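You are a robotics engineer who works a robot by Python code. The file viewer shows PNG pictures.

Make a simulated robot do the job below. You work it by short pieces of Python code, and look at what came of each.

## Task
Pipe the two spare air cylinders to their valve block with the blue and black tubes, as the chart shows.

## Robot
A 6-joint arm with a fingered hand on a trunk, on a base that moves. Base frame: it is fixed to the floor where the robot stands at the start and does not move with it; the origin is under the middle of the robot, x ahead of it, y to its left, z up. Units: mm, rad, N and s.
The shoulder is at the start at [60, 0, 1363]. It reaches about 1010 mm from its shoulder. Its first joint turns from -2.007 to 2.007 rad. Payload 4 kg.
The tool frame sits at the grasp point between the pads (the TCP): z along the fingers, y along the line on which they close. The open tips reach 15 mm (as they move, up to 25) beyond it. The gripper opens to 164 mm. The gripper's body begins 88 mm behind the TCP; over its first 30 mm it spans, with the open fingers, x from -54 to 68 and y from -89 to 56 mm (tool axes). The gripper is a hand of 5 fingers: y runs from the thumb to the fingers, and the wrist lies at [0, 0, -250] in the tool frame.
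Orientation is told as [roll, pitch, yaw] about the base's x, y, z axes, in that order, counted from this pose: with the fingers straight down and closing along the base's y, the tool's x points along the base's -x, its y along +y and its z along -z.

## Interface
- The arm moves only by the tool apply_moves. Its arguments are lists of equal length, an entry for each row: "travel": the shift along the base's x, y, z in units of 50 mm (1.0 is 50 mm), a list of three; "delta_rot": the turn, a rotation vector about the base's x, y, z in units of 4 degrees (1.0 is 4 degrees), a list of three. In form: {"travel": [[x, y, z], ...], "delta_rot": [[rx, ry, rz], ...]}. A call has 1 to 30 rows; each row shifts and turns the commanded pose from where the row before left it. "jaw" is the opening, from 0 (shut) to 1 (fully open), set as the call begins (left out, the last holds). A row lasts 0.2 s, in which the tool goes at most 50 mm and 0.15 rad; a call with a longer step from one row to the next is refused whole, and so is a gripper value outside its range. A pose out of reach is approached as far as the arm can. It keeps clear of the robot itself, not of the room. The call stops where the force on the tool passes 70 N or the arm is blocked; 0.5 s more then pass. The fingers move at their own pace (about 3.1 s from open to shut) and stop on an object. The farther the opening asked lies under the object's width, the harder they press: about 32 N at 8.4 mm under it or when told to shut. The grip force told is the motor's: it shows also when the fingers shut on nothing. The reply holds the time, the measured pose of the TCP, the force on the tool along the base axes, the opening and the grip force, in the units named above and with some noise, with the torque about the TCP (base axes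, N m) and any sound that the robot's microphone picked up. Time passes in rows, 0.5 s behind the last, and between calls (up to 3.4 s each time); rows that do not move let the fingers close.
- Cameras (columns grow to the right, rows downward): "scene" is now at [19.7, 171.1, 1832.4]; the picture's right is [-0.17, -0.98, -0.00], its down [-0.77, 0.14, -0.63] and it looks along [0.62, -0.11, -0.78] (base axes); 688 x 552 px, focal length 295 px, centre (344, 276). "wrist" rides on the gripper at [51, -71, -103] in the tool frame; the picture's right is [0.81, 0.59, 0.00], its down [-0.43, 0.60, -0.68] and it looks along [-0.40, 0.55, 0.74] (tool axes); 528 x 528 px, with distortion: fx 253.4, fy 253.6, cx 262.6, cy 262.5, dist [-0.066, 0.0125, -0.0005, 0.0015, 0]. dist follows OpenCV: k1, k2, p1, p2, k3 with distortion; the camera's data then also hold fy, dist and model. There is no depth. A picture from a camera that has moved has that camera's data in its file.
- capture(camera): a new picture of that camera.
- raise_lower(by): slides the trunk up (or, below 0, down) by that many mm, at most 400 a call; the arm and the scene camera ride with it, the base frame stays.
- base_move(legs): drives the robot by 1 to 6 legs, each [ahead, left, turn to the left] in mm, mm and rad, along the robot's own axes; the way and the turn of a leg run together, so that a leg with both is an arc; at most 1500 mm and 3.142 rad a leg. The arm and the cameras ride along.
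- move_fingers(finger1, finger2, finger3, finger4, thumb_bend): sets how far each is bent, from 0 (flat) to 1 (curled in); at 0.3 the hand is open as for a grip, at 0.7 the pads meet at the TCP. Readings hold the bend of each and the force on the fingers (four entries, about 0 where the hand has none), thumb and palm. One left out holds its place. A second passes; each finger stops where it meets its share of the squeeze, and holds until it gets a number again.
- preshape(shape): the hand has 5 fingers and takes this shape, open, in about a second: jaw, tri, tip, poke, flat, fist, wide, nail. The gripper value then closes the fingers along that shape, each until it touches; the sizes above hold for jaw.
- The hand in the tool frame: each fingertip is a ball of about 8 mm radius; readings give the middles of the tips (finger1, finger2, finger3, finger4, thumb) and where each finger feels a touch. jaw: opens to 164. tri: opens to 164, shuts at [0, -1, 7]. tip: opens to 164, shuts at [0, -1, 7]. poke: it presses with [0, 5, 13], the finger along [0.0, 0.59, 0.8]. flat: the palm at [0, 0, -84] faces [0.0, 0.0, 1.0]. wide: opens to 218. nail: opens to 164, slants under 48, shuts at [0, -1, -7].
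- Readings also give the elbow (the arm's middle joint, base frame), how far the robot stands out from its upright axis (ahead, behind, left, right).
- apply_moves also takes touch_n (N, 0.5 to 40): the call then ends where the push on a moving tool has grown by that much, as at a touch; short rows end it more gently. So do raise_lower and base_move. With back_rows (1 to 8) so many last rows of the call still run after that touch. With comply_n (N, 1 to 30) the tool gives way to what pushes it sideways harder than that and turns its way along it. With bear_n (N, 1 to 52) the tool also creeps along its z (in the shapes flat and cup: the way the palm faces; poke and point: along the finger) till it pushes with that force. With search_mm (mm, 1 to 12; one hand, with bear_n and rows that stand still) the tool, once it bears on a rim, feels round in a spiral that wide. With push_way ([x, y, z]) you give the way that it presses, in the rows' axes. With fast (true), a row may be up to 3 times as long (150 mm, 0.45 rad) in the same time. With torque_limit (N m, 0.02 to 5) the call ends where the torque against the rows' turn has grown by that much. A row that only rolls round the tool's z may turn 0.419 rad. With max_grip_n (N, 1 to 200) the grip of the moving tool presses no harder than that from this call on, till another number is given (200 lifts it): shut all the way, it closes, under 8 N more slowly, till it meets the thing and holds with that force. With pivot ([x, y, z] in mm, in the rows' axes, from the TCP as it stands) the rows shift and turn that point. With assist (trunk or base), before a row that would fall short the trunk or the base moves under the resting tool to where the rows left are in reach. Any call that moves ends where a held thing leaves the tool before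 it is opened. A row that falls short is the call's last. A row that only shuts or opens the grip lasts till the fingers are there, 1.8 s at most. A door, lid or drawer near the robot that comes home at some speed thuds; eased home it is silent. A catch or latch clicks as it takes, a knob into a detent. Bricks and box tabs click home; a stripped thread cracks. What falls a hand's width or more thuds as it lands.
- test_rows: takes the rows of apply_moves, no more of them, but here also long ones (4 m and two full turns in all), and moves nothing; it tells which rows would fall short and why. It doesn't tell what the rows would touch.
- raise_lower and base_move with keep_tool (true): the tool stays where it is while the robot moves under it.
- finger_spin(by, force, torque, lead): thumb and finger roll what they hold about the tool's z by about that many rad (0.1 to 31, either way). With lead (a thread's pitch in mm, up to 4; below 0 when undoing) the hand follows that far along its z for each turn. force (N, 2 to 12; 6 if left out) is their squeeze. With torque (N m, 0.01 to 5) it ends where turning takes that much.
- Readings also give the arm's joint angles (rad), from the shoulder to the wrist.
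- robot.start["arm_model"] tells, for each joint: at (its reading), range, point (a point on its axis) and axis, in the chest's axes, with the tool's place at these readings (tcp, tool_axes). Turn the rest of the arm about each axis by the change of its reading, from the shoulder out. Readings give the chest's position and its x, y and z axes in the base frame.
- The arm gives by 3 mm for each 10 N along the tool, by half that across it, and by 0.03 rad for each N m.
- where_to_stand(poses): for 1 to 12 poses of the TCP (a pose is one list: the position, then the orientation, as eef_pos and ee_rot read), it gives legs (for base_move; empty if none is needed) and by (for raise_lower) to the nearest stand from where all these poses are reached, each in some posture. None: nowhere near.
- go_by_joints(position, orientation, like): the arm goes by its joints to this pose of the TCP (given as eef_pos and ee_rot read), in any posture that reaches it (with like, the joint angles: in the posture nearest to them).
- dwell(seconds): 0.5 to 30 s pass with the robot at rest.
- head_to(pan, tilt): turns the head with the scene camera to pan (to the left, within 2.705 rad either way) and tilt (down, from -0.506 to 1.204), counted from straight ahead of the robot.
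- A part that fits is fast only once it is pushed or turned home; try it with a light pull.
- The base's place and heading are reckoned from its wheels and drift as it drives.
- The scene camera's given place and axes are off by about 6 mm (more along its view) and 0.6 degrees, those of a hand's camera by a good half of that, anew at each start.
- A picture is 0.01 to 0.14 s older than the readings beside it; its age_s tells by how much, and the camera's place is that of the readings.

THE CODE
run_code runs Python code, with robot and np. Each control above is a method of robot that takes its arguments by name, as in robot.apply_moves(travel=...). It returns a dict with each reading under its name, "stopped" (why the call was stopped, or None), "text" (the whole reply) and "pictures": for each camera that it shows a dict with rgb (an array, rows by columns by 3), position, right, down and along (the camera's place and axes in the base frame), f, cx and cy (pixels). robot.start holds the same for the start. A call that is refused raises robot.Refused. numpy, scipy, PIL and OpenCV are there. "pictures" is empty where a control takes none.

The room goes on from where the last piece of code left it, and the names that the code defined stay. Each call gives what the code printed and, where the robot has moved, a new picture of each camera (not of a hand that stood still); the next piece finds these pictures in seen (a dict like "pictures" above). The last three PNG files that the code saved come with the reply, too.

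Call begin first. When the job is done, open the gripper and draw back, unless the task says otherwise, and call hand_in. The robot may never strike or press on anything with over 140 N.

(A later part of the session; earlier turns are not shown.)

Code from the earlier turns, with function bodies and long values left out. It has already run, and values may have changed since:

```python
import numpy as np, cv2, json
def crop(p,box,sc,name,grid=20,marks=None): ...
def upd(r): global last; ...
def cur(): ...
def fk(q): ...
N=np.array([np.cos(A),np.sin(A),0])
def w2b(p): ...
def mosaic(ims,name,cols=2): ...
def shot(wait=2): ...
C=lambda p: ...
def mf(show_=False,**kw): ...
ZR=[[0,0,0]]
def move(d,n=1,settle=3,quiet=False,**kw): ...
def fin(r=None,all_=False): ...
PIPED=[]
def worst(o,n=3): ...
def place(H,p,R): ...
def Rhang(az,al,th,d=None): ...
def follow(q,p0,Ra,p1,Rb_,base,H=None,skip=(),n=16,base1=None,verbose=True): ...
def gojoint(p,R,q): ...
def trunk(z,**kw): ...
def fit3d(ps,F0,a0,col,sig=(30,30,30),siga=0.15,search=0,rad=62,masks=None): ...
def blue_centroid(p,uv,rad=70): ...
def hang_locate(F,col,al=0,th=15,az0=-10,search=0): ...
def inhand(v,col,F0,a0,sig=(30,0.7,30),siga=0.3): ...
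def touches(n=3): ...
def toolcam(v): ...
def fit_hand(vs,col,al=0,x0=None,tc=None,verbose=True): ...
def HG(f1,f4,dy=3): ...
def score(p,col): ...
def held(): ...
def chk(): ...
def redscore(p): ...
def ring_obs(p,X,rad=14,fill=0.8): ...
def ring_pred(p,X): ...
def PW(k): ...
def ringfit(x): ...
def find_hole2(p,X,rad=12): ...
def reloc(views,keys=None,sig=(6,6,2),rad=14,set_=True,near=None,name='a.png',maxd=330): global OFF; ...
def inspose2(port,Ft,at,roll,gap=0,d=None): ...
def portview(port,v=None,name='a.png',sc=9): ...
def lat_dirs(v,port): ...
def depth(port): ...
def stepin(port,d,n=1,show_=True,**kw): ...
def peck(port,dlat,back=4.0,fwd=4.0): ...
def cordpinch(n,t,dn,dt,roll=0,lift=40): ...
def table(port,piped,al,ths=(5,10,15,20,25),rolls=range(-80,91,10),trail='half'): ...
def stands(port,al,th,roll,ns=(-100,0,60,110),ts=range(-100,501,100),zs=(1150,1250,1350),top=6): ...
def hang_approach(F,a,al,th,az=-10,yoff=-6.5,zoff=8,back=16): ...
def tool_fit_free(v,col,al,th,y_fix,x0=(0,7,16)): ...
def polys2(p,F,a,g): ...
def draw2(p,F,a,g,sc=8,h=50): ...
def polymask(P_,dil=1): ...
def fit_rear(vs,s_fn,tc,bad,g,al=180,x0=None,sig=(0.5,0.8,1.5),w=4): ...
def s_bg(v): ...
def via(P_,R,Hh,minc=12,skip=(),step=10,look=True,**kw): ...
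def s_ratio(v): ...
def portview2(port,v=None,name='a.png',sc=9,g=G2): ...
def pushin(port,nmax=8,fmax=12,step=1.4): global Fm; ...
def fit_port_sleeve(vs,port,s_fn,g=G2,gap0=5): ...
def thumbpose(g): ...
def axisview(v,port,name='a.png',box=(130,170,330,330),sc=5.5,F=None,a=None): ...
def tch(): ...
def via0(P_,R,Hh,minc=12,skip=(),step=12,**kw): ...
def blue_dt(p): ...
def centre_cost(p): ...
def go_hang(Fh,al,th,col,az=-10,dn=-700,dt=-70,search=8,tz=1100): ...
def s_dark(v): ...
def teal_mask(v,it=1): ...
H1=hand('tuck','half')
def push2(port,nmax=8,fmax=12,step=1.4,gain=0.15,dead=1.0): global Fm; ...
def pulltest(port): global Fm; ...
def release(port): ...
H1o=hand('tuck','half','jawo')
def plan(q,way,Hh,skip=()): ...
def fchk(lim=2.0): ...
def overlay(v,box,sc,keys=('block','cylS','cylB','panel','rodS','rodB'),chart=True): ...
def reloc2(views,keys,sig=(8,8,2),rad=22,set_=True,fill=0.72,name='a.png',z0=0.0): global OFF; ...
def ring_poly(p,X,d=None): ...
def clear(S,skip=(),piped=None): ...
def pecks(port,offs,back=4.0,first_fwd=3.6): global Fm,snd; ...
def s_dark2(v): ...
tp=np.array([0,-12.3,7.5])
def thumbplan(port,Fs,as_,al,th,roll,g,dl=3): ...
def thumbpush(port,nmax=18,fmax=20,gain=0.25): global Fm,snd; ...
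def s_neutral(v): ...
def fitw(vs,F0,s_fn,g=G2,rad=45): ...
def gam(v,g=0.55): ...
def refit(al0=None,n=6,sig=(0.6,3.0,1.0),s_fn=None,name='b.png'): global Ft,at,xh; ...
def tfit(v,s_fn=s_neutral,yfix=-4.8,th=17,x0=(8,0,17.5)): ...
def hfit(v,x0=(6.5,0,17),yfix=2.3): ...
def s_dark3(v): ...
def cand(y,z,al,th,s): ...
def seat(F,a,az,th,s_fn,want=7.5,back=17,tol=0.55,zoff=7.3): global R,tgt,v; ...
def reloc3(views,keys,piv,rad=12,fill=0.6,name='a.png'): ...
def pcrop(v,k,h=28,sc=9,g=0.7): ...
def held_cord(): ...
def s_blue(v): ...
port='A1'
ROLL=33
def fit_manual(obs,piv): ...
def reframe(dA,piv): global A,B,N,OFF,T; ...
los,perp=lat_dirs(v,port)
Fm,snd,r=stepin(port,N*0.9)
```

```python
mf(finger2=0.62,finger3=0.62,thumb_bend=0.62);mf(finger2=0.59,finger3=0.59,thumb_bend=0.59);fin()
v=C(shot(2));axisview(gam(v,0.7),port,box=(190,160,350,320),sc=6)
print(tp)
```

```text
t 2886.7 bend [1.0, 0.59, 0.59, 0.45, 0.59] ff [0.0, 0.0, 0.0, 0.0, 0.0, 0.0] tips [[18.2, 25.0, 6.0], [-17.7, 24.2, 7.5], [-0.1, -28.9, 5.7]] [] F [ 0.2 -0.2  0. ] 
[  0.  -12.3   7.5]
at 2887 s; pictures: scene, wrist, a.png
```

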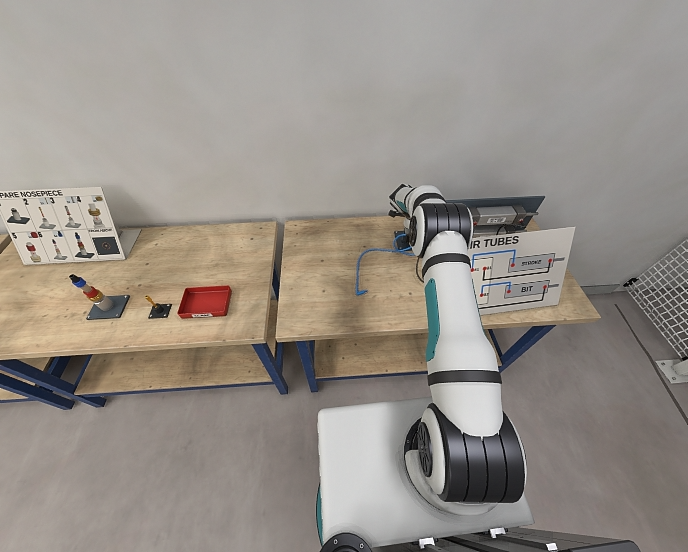

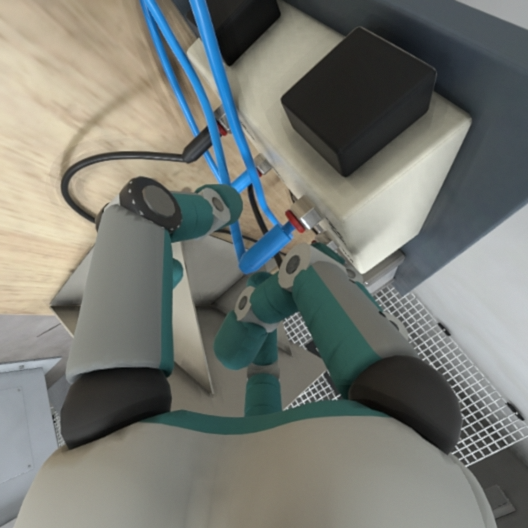

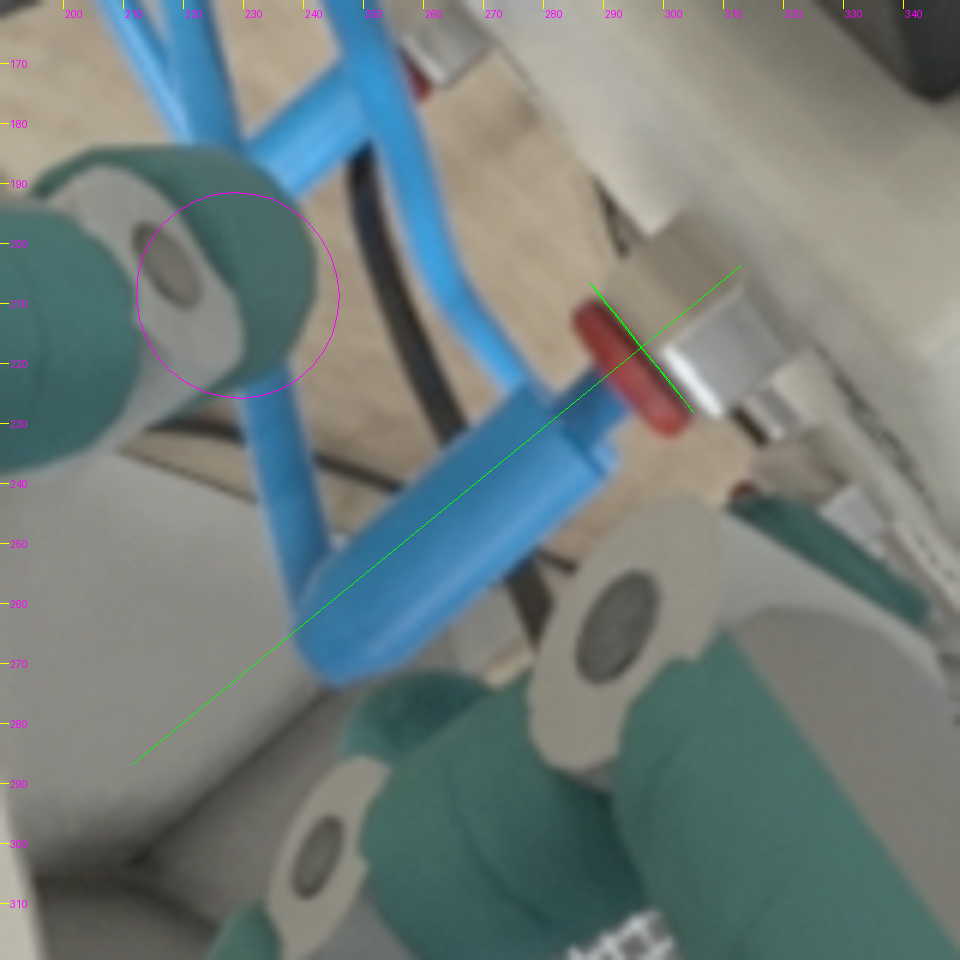

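```python
p,R=cur()
via0(p-R[:,2]*28,R,H1o,skip=(port,),minc=4,step=6)
vA=C(shot(2))
pt,Rt=thumbplan(port,PW(port)-N*6,N,0,10,ROLL,7)
print(w2b(pt),worst(clear(place(H1o,pt,Rt),skip=(port,))),worst(clear(place(H1o,pt+N*16,Rt),skip=(port,))))
via0(pt-Rt[:,2]*28,Rt,H1o,skip=(port,),minc=6,step=6)
vB=C(shot(2))
Fs,as_=fit_port_sleeve([v,vA,vB],port,s_blue,gap0=6)
mf(thumb_bend=0.68);mf(thumb_bend=0.68);fin()
via0(pt,Rt,H1o,skip=(port,),minc=6,step=5)
v=C(shot(2));los,perp=lat_dirs(v,port);axisview(gam(v,0.7),port,box=(190,160,350,320),sc=6,F=Fs,a=as_)
```

```text
q [ 0.11  1.13  0.    1.05  2.35 -0.8  -1.16] margin 0.51 jump 0.01 [('block', 13.1), ('B1', 21.9), ('sol1', 26.9)]
[ 694.75 -129.31 1033.41] [('B1', 19.2), ('block', 43.2), ('sol1', 55.0)] [('B1', 19.0), ('block', 27.3), ('sol1', 41.3)]
  q [ 0.12  1.08  0.    1.1   2.39 -0.87 -1.22] margin 0.47 jump 0.0 [('block', 21.2), ('sol1', 40.1), ('B1', 43.3)]
gap,dt,dz,tilt [ 5.81  0.3   1.14 -0.08 -0.09]
t 2895.4 bend [1.0, 0.59, 0.59, 0.45, 0.68] ff [0.1, 0.1, 0.0, 0.0, 0.0, 0.0] tips [[18.2, 25.0, 6.0], [-17.7, 24.2, 7.5], [-0.1, -12.3, 7.3]] [] F [-0.1 -0.1  0.1] 
  q [ 0.14  1.14  0.    1.05  2.38 -0.85 -1.23] margin 0.48 jump 0.0 [('B1', 19.2), ('block', 43.2), ('sol1', 55.0)]
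at 2898 s; pictures: scene, wrist, a.png
```

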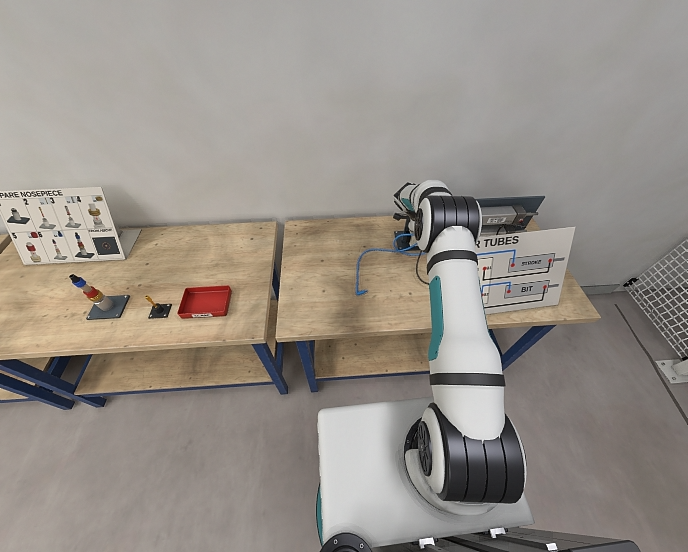

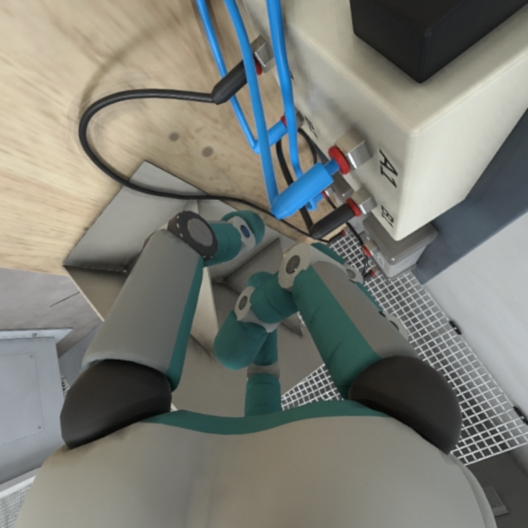

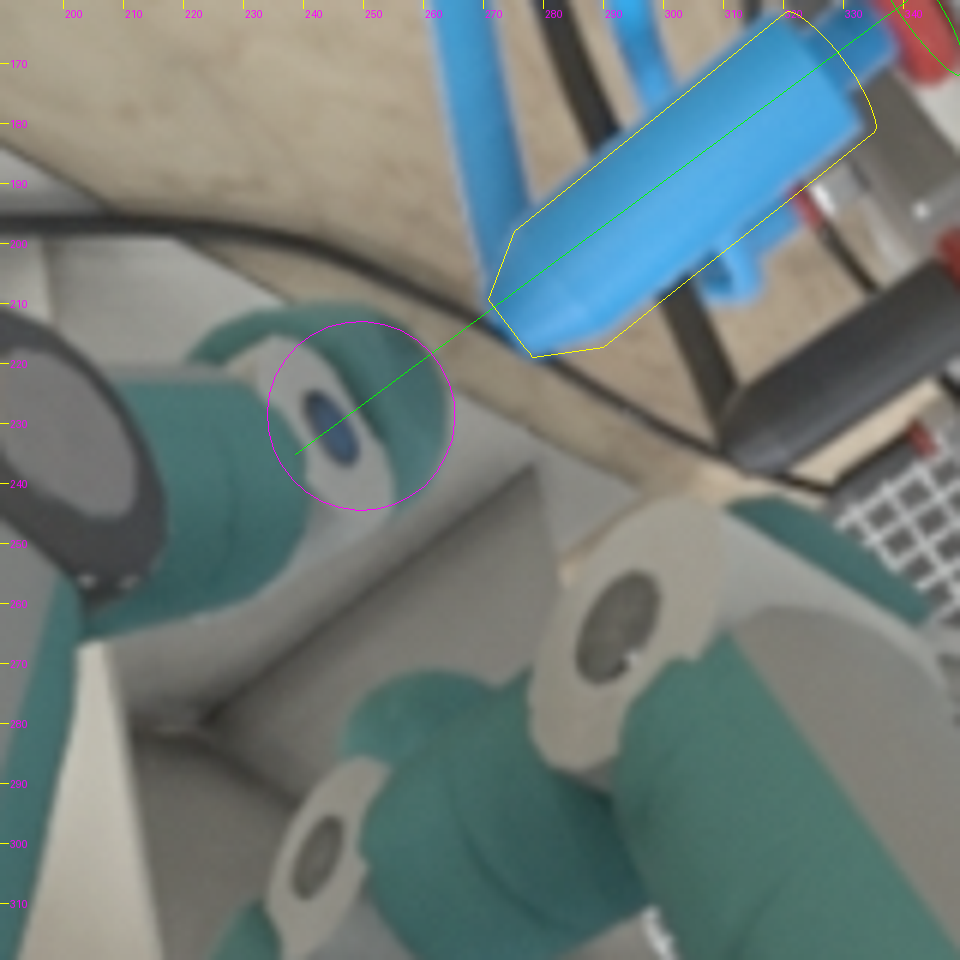

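```python
move(-perp*1.7+los*1.5+N*4,2,quiet=True)
v=C(shot(2));axisview(gam(v,0.7),port,box=(210,150,350,270),sc=7)
```

```text
at 2899 s; pictures: scene, wrist, a.png
```

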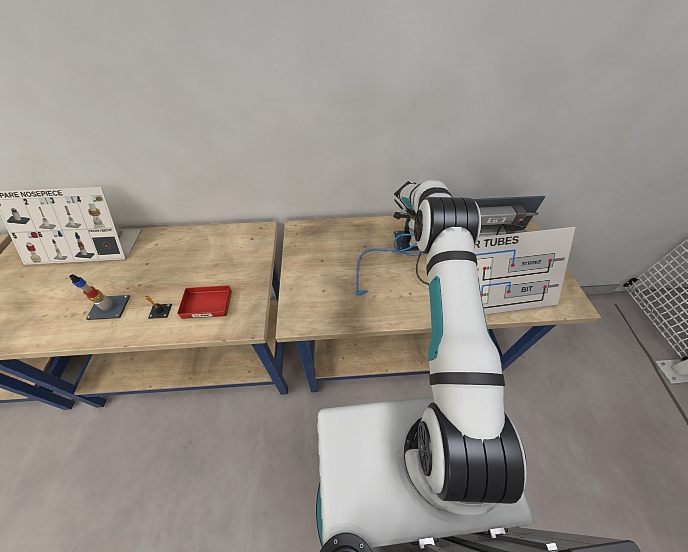

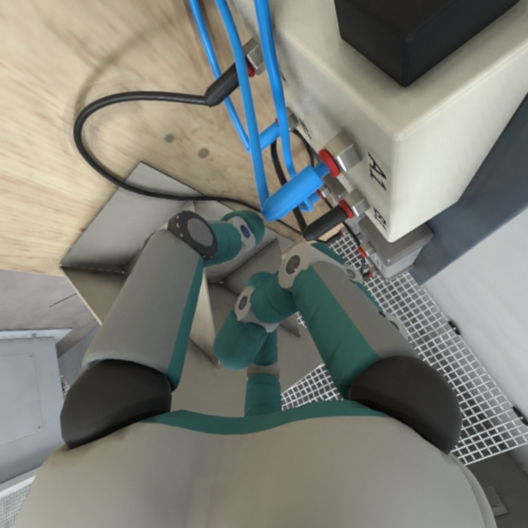

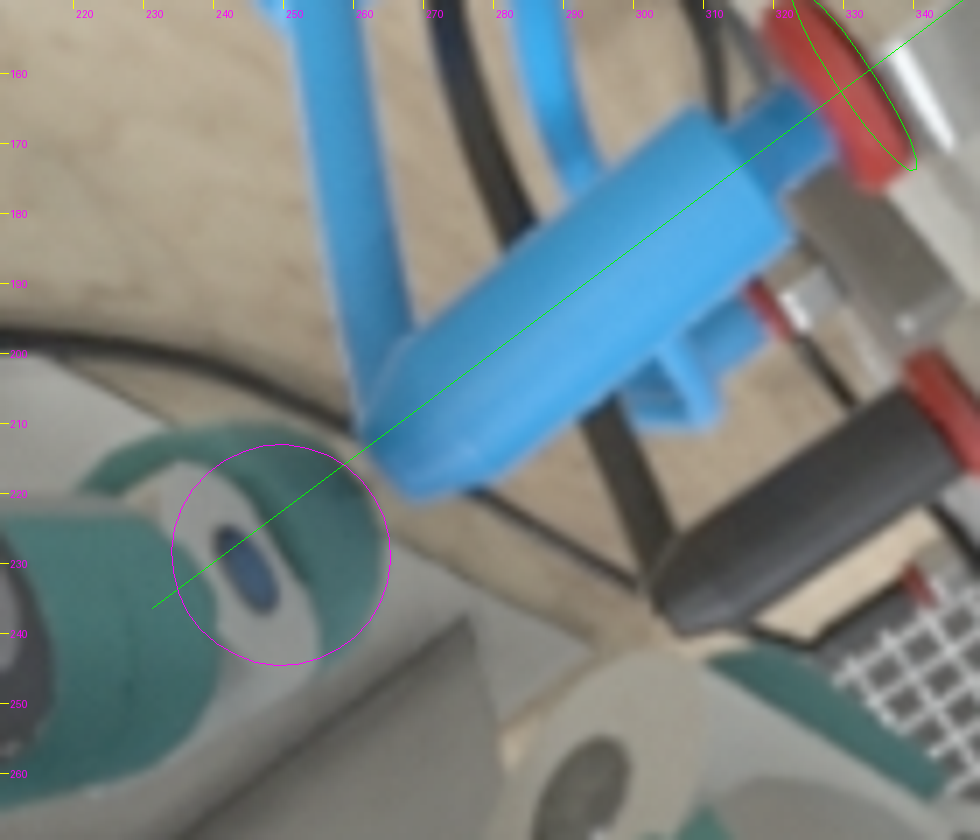

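```python
thumbpush(port)
v=C(shot(1));axisview(gam(v,0.7),port,box=(210,150,350,270),sc=7)
```

```text
F [-0.1 -0.3 -0.1] thumb [-0.1, -12.3, 7.3] contact None 
F [-0.1  0.1 -0.1] thumb [-0.1, -12.3, 7.3] contact None 
F [-0.2  0.  -0.1] thumb [-0.1, -12.3, 7.3] contact None 
F [-1.4 -0.2 -0.1] thumb [0.3, -11.6, 5.6] contact [ 7.2 -0.6 -1.8] 
F [-4.7 -0.5 -0.1] thumb [-0.3, -14.4, 6.4] contact [ 6.8 -0.8 -0.3] 
F [-5.8 -0.3 -0.3] thumb [-0.1, -10.2, 6.2] contact [ 6.4 -0.9  0.8] 
F [-6.8  0.1 -1.2] thumb [0.1, -7.4, 6.2] contact [ 6.7  1.7 -0.4] 
F [-8.7  0.1 -0.5] thumb [0.2, -15.5, 4.1] contact [ 5.8 -0.3  0.7] 
F [-11.   -0.2  -0.6] thumb [0.3, -10.9, 4.3] contact [ 5.7  0.3 -1.1] 
F [-10.3  -0.2  -0.2] thumb [0.0, -8.4, 7.1] contact [5.6 0.  1.1] 
F [-9.6  0.3 -0.7] thumb [0.1, -12.5, 6.8] contact [ 5.6  0.2 -0.7] ['heard: snap']
at 2916 s; pictures: scene, wrist, a.png
```

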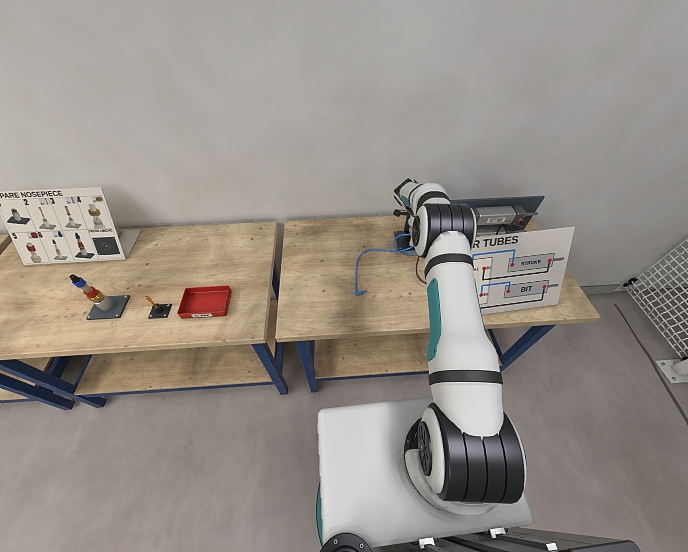

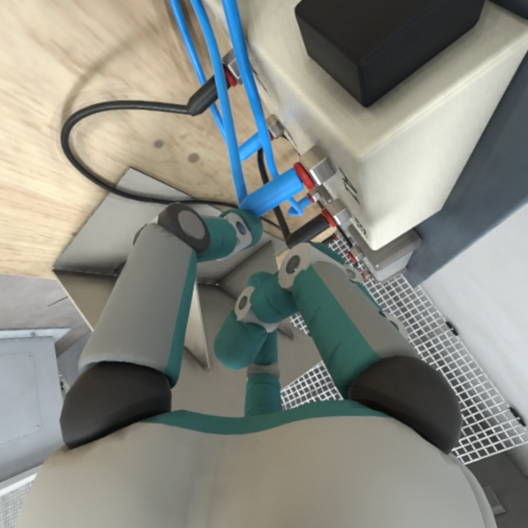

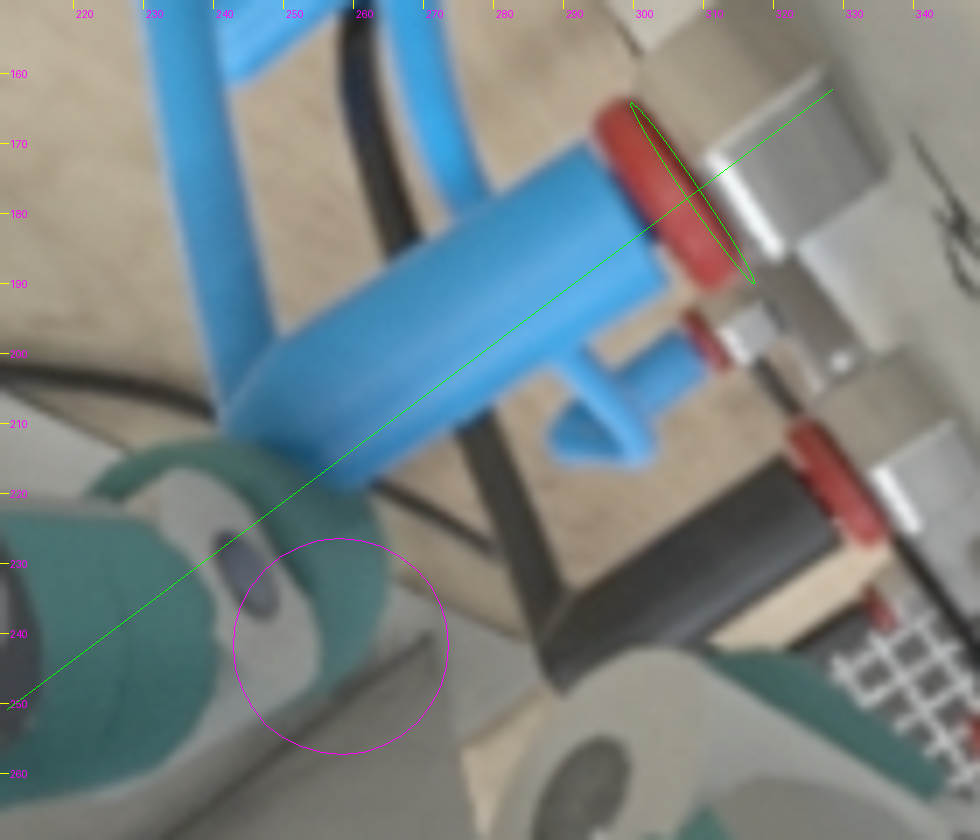

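```python
def seatpush(n=3,fmax=13,step=0.9):
    for i in range(n):
        r=upd(robot.apply_moves(travel=[list(N*step/50)]+ZR*4,delta_rot=ZR*5));Fm=w2b(r.get('mean force',r['contact_force']));snd=[l for l in r['text'].split('\n') if l.startswith('heard')]
        print('F',Fm.round(1),snd or '')
        if abs(Fm[0])>fmax or np.hypot(Fm[1],Fm[2])>3: break
seatpush(4,13)
v=C(shot(1));im1=crop(gam(v,0.7),(240,150,350,260),7,None,10)
move(-N*12,4,quiet=True);fin()
move(N*4,1,quiet=True)
v=C(shot(2));mosaic([im1,crop(gam(v,0.7),(240,150,350,260),7,None,10)],'a.png',2)
if port not in PIPED: PIPED.append(port)
```

```text
F [-8.9 -2.6  1.7] 
t 2920.5 bend [1.0, 0.59, 0.59, 0.45, 0.68] ff [0.0, 0.1, 0.0, 0.0, 0.0, 0.0] tips [[18.2, 25.0, 6.0], [-17.7, 24.2, 7.5], [0.3, -12.0, 7.5]] [] F [-0.   0.   0.1]
at 2922 s; pictures: scene, wrist, a.png
```

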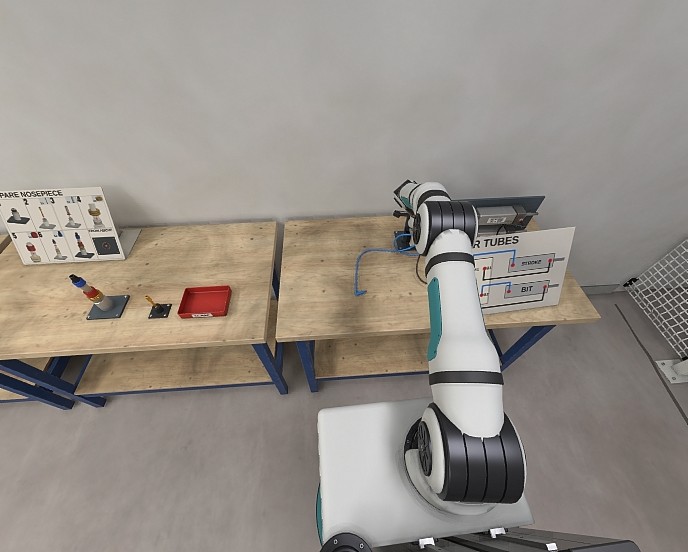

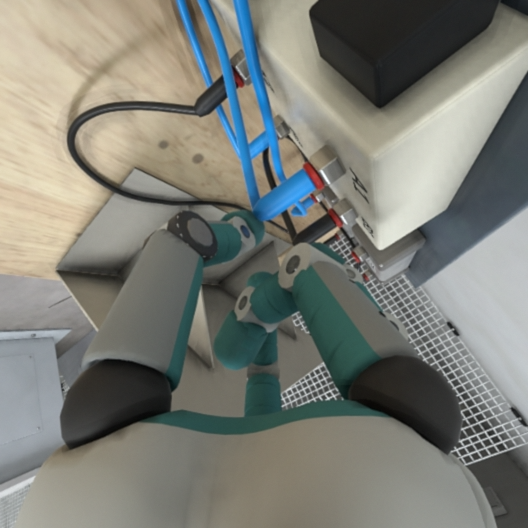

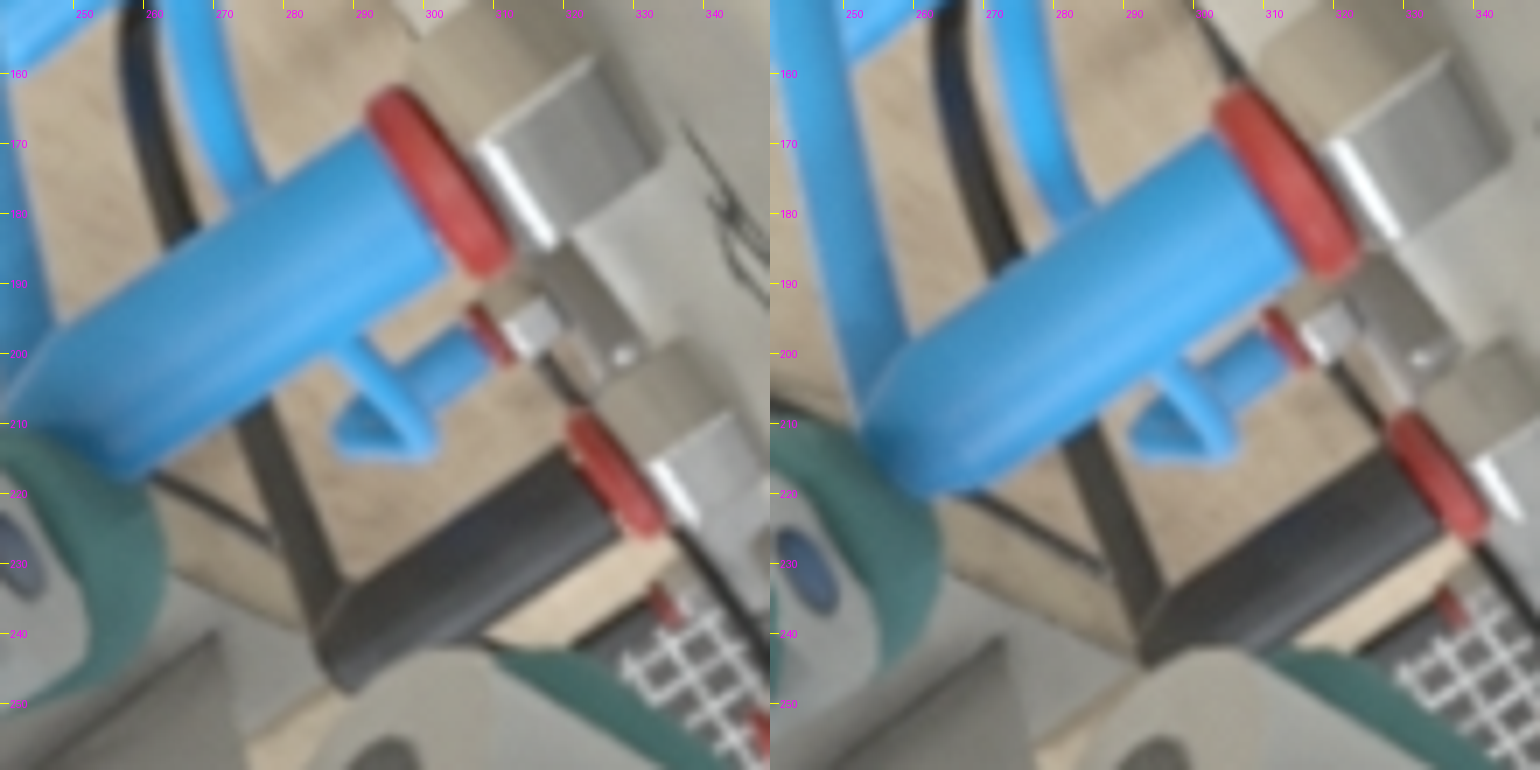

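```python
move(perp*1.2-los*0.4,1,quiet=True)
thumbpush(port,nmax=11,fmax=12)
v=C(shot(1));im1=crop(gam(v,0.7),(240,150,350,260),7,None,10)
move(-N*12,4,quiet=True);fin()
v=C(shot(2));mosaic([im1,crop(gam(v,0.7),(240,150,350,260),7,None,10)],'a.png',2)
```

```text
F [0.1 0.1 0. ] thumb [0.3, -12.0, 7.5] contact None 
F [-0.9 -0.4 -0. ] thumb [0.0, -12.5, 7.4] contact [7.  0.5 0.1] 
F [-3.8 -0.6  0.1] thumb [-0.3, -9.6, 7.2] contact [ 6.5 -0.   0.3] 
F [-4.1 -0.9  0.4] thumb [-0.3, -8.2, 6.2] contact [ 5.4  4.2 -3.5] 
F [-8.  -2.1  4.2] thumb [-0.5, -11.2, 6.2] contact [ 5.6  4.1 -5. ] 
side load
t 2932.6 bend [1.0, 0.59, 0.59, 0.45, 0.68] ff [0.0, 0.0, 0.0, 0.0, 0.0, 0.1] tips [[18.2, 25.0, 6.0], [-17.7, 24.2, 7.5], [0.1, -12.2, 7.2]] [] F [-0.1 -0.1 -0.1]
at 2933 s; pictures: scene, wrist, a.png
```

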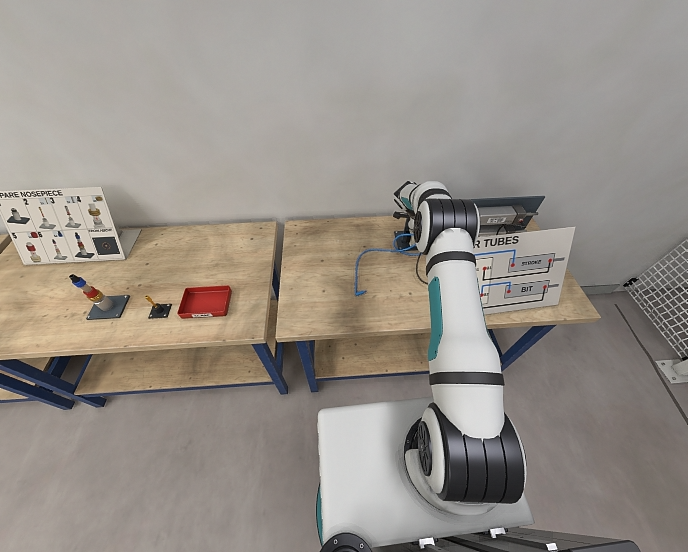

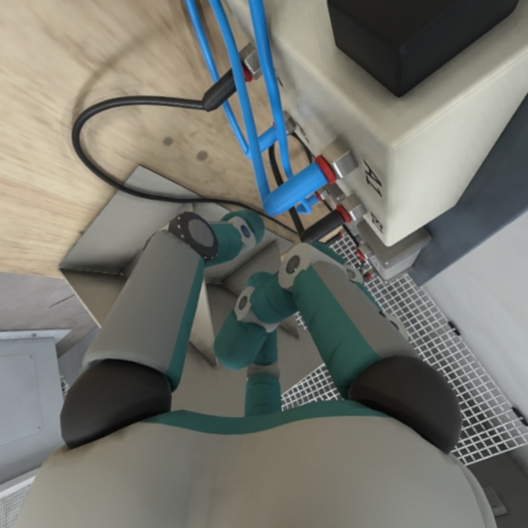

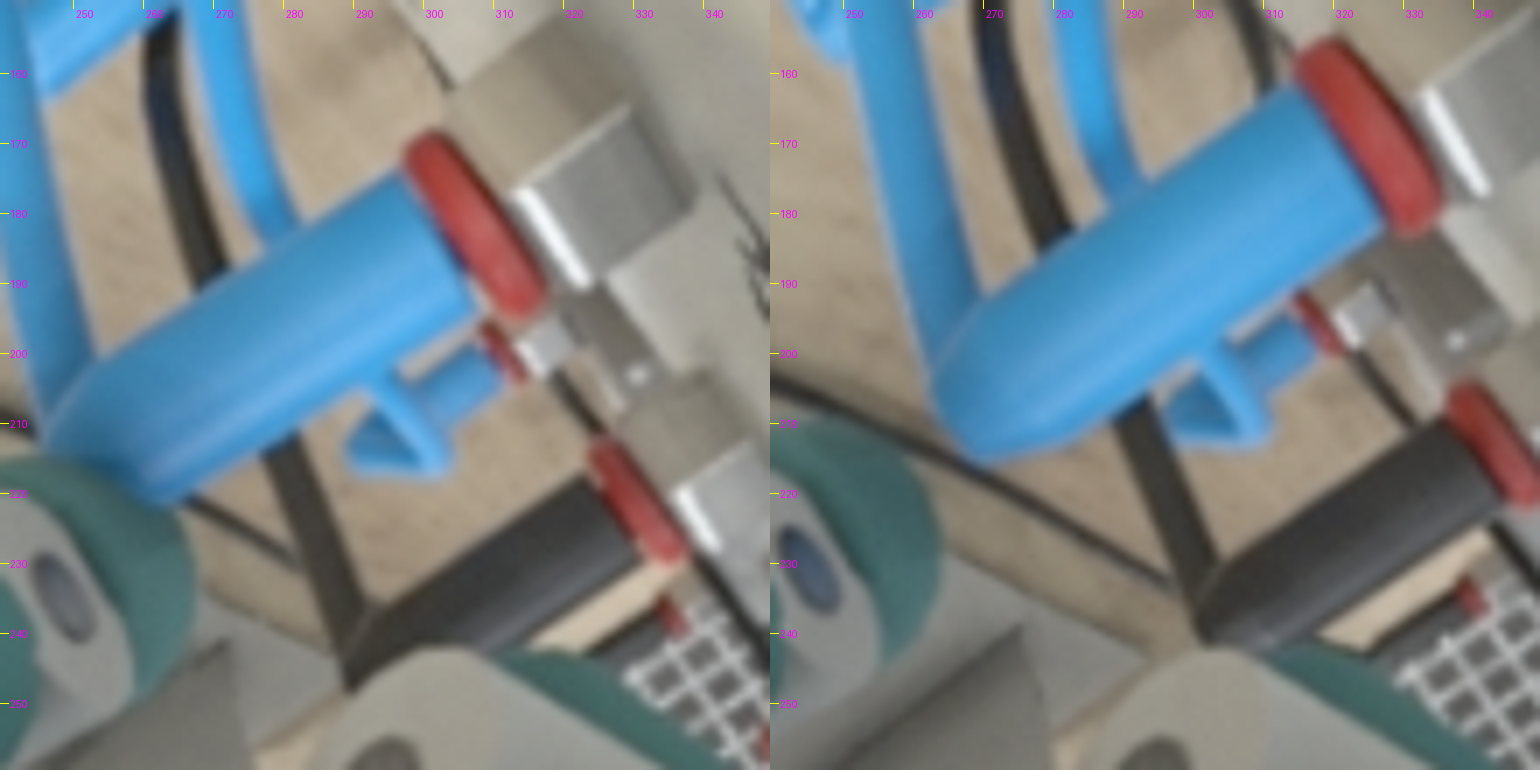

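```python
move(perp*2.2+N*3,2,quiet=True)
v=C(shot(2));im0=crop(gam(v,0.7),(225,150,335,260),7,None,10)
thumbpush(port,nmax=11,fmax=12)
v=C(shot(1));im1=crop(gam(v,0.7),(225,150,335,260),7,None,10)
mosaic([im0,im1],'a.png',2)
```

```text
F [ 0.3  0.  -0.1] thumb [0.1, -12.2, 7.2] contact None 
F [ 0.3  0.1 -0.2] thumb [0.1, -12.2, 7.2] contact None 
F [-2.4 -0.3 -0.1] thumb [-1.0, -9.8, 7.0] contact [ 7.6  1.1 -0.2] 
F [-3.7 -0.1 -0.1] thumb [-0.3, -13.6, 7.2] contact [ 5.3  0.1 -0. ] 
F [-5.7 -0.5 -0.2] thumb [-0.1, -12.9, 5.0] contact [ 6.3 -0.3 -0. ] 
F [-8.2 -1.1  0.1] thumb [-0.1, -8.6, 5.3] contact [ 6.2  0.2 -1. ] 
F [-9.1 -0.4 -0.2] thumb [0.0, -7.9, 7.6] contact [5.6 1.4 0.5] 
F [-12.9   0.5   0.2] thumb [-0.1, -12.1, 5.0] contact [ 5.8  0.9 -0.4]
at 2947 s; pictures: scene, wrist, a.png
```

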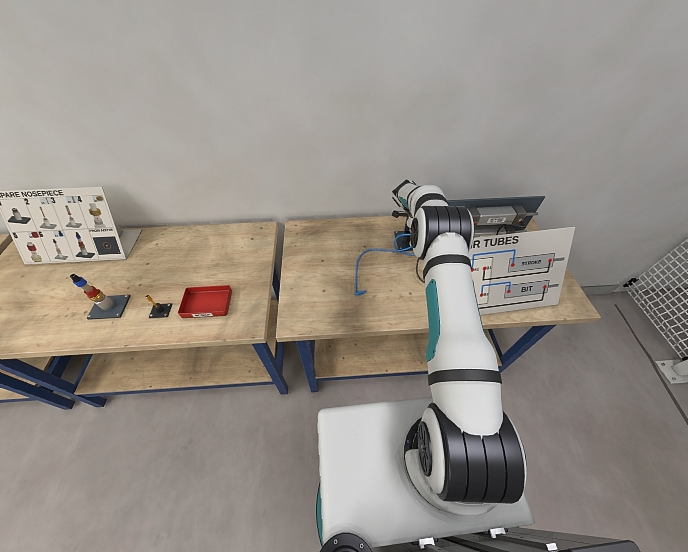

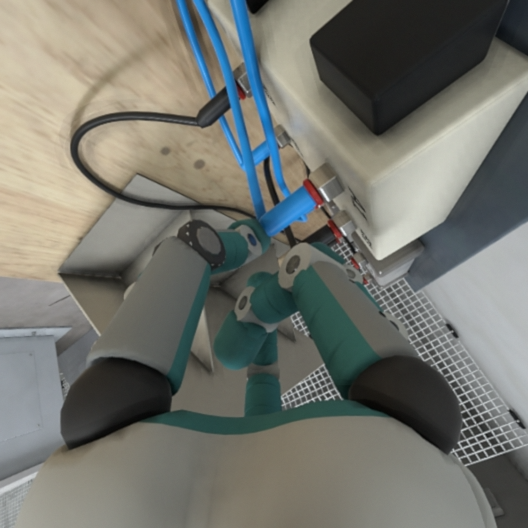

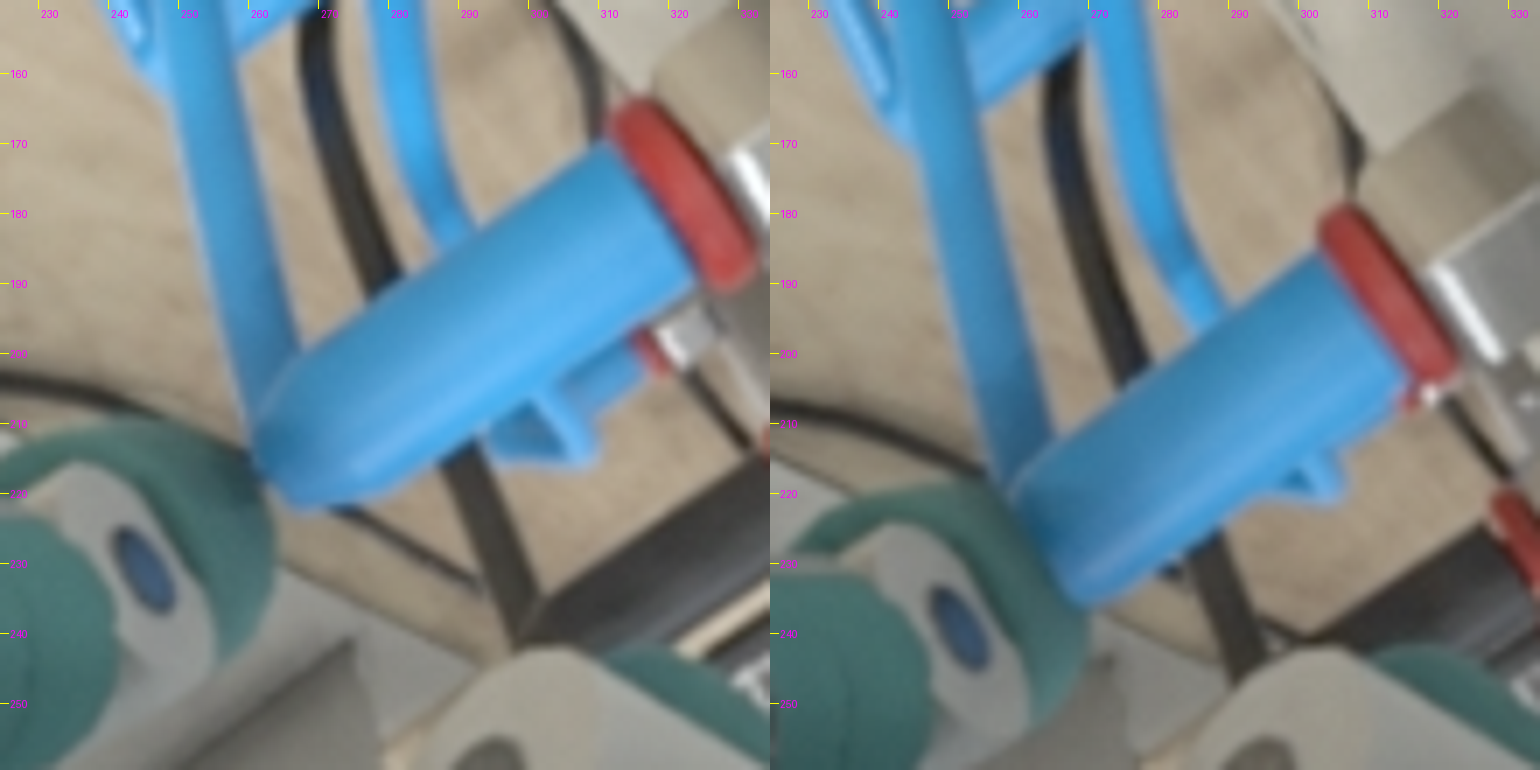

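```python
move(-N*13,4,quiet=True);pA,R=cur();print(w2b(pA-PW('A1')))
vA1=C(shot(2))
Hth=H1o
pB=pA+PW('B1')-PW('A1')
print(worst(clear(place(H1o,pB,R),skip=('B1',))),worst(clear(place(H1o,pB+N*14,R),skip=('B1',))))
via0(pA-N*6-R[:,2]*25,R,H1o,skip=('A1',),minc=6,step=6)
via0(pB-N*4-R[:,2]*25,R,H1o,minc=6,step=8)
via0(pB,R,H1o,skip=('B1',),minc=6,step=5)
v=C(shot(2));los,perp=lat_dirs(v,'B1')
mosaic([axisview(gam(vA1,0.7),'A1',name=None,box=(225,140,355,260),sc=6),axisview(gam(v,0.7),'B1',name=None,box=(225,140,355,260),sc=6)],'a.png',2)
```

```text
[-47.09  -8.68   9.35]
[('A1', 6.6), ('block', 30.4), ('sol1', 38.5)] [('A1', -5.7), ('block', 20.8), ('sol1', 31.2)]
  q [ 0.12  1.09  0.    1.09  2.39 -0.86 -1.22] margin 0.47 jump 0.01 [('B1', 18.1), ('block', 34.8), ('sol1', 46.9)]
  q [ 0.21  1.12  0.    1.03  2.4  -0.84 -1.32] margin 0.46 jump 0.01 [('A1', 10.4), ('B1', 15.0), ('block', 45.7)]
  q [ 0.23  1.2   0.    0.94  2.41 -0.84 -1.34] margin 0.45 jump 0.01 [('A1', 6.6), ('block', 30.4), ('sol1', 38.5)]
at 2957 s; pictures: scene, wrist, a.png
```

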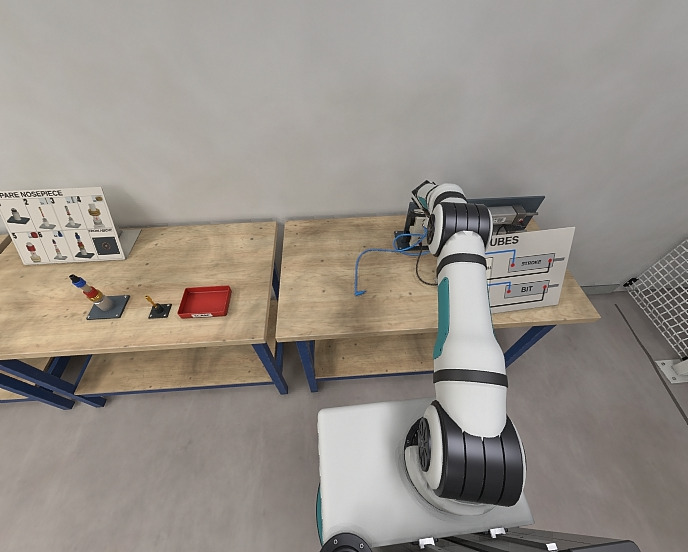

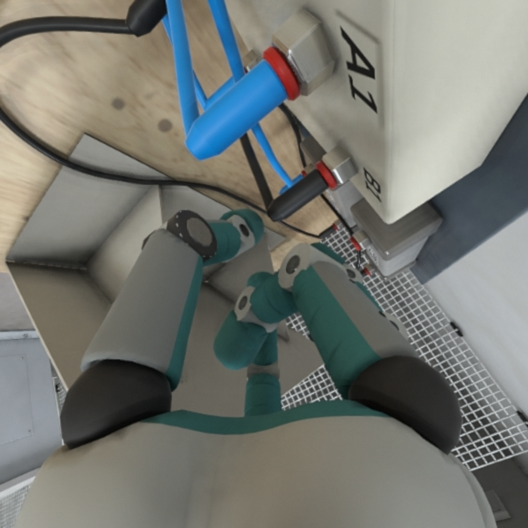

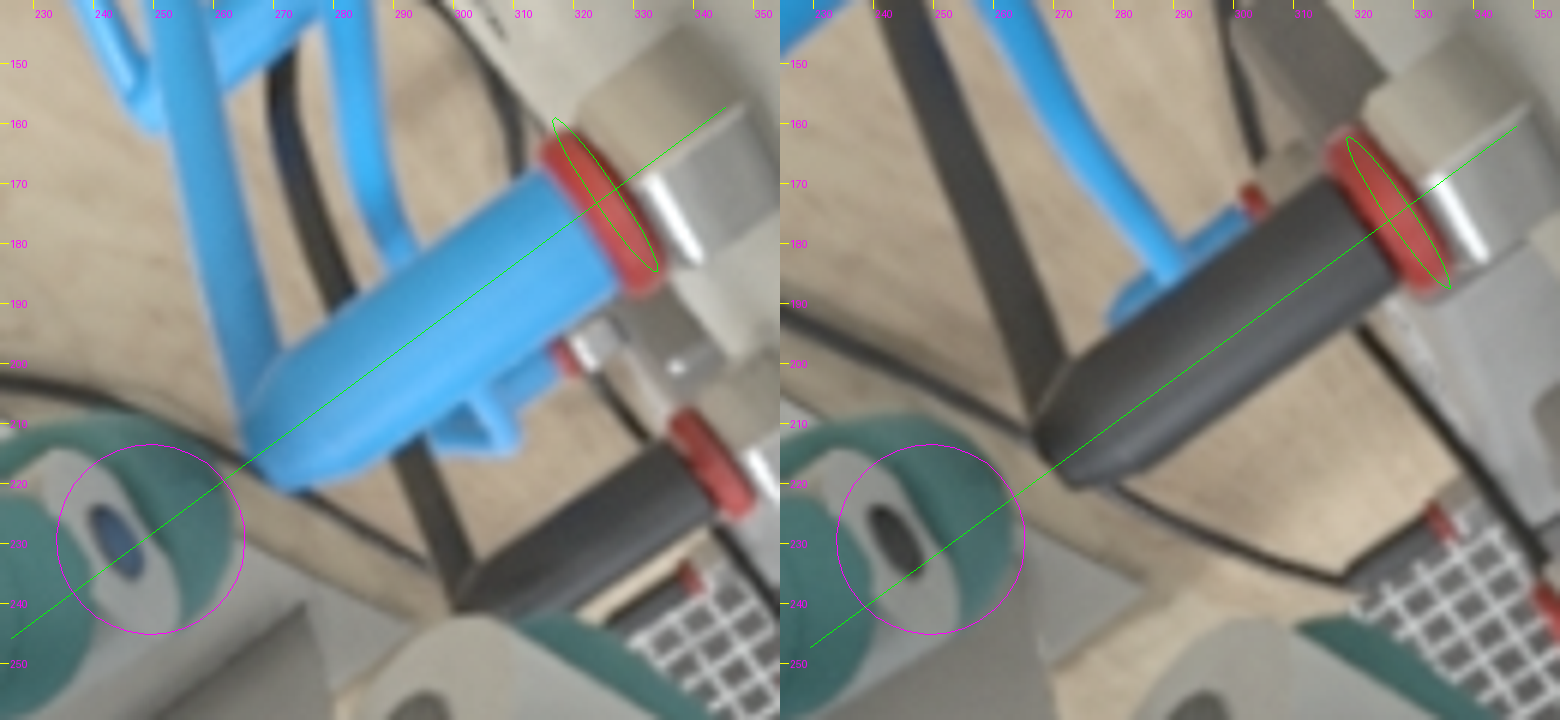

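```python
Hth=H1o.copy();m=(abs(H1[:39,0])<1)&(H1[:39,1]<0);Hth[:39][m]=H1[:39][m];Hth[:39,1][m]-=3*np.clip((Hth[:39,2][m]+88)/95,0,1)
print(Hth[:39][m].round(0).tolist())
p,R=cur()
for d in (0,6,10,14):
    S=place(Hth,p+N*d,R);X=PW('A1')
    s=np.clip((X-S[:,:3])@N,0,34);dist=np.linalg.norm(S[:,:3]-(X-s[:,None]*N),axis=1)-S[:,3]-6
    print(d,dist.min().round(1),Hth[dist.argmin()].round(0),worst(clear(S,skip=('B1',))))
```

```text
[[-0.0, -44.0, -88.0, 13.0], [-0.0, -46.0, -77.0, 13.0], [-0.0, -48.0, -66.0, 12.0], [-0.0, -50.0, -54.0, 12.0], [-0.0, -51.0, -43.0, 12.0], [-0.0, -46.0, -36.0, 12.0], [-0.0, -41.0, -28.0, 11.0], [-0.0, -36.0, -21.0, 10.0], [-0.0, -30.0, -14.0, 10.0], [-0.0, -27.0, -9.0, 10.0], [-0.0, -23.0, -4.0, 10.0], [-0.0, -19.0, 2.0, 9.0], [-0.0, -15.0, 7.0, 9.0]]
0 41.9 [  52.  -72. -106.   19.] [('A1', 8.8), ('block', 31.7), ('sol1', 39.8)]
6 40.1 [ -0. -51. -43.  12.] [('A1', 3.7), ('block', 28.5), ('sol1', 36.4)]
10 38.7 [ -0. -51. -43.  12.] [('A1', 0.8), ('block', 25.4), ('sol1', 34.3)]
14 37.6 [ -0. -51. -43.  12.] [('A1', -1.3), ('block', 21.4), ('sol1', 32.5)]
at 2957 s; pictures: none, as the robot has not moved
```

```python
move(perp*0.4+N*2,1,quiet=True)
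thumbpush('B1',nmax=13,fmax=12)
v=C(shot(1));im1=crop(gam(v,0.7),(225,150,335,260),7,None,10)
move(-N*13,4,quiet=True);fin()
v=C(shot(2));mosaic([im1,crop(gam(v,0.7),(240,145,350,255),7,None,10)],'a.png',2)
```

```text
F [ 0.3 -0.2 -0.1] thumb [-0.1, -12.3, 6.7] contact None 
F [-0.1  0.   0.1] thumb [-0.1, -12.3, 6.7] contact None 
F [-0.6  0.2  0.3] thumb [-0.1, -12.3, 6.7] contact None 
F [-2.7  0.5  0. ] thumb [0.6, -10.8, 8.4] contact [7.  0.8 0.5] 
F [-4.7  0.7 -0.6] thumb [0.4, -12.2, 6.8] contact [ 5.7  0.  -0.7] 
F [-6.4 -0.  -0. ] thumb [-0.7, -14.4, 5.7] contact [ 7.3 -1.2  1.1] 
F [-8.3  0.   0. ] thumb [0.0, -8.8, 4.9] contact [ 5.6 -0.9  0.6] 
F [-10.6   0.3  -0.6] thumb [-0.1, -5.6, 5.9] contact [ 4.8 -0.2  0.8] 
F [-13.1   0.8  -0.8] thumb [0.2, -8.6, 6.9] contact [ 5.1  0.7 -0.9] 
t 2972.3 bend [1.0, 0.59, 0.59, 0.45, 0.67] ff [0.0, 0.0, 0.0, 0.0, 0.1, 0.0] tips [[18.2, 25.0, 6.0], [-17.7, 24.2, 7.5], [-0.7, -14.1, 5.9]] [] F [ 0.2 -0.1 -0.1]
at 2973 s; pictures: scene, wrist, a.png
```

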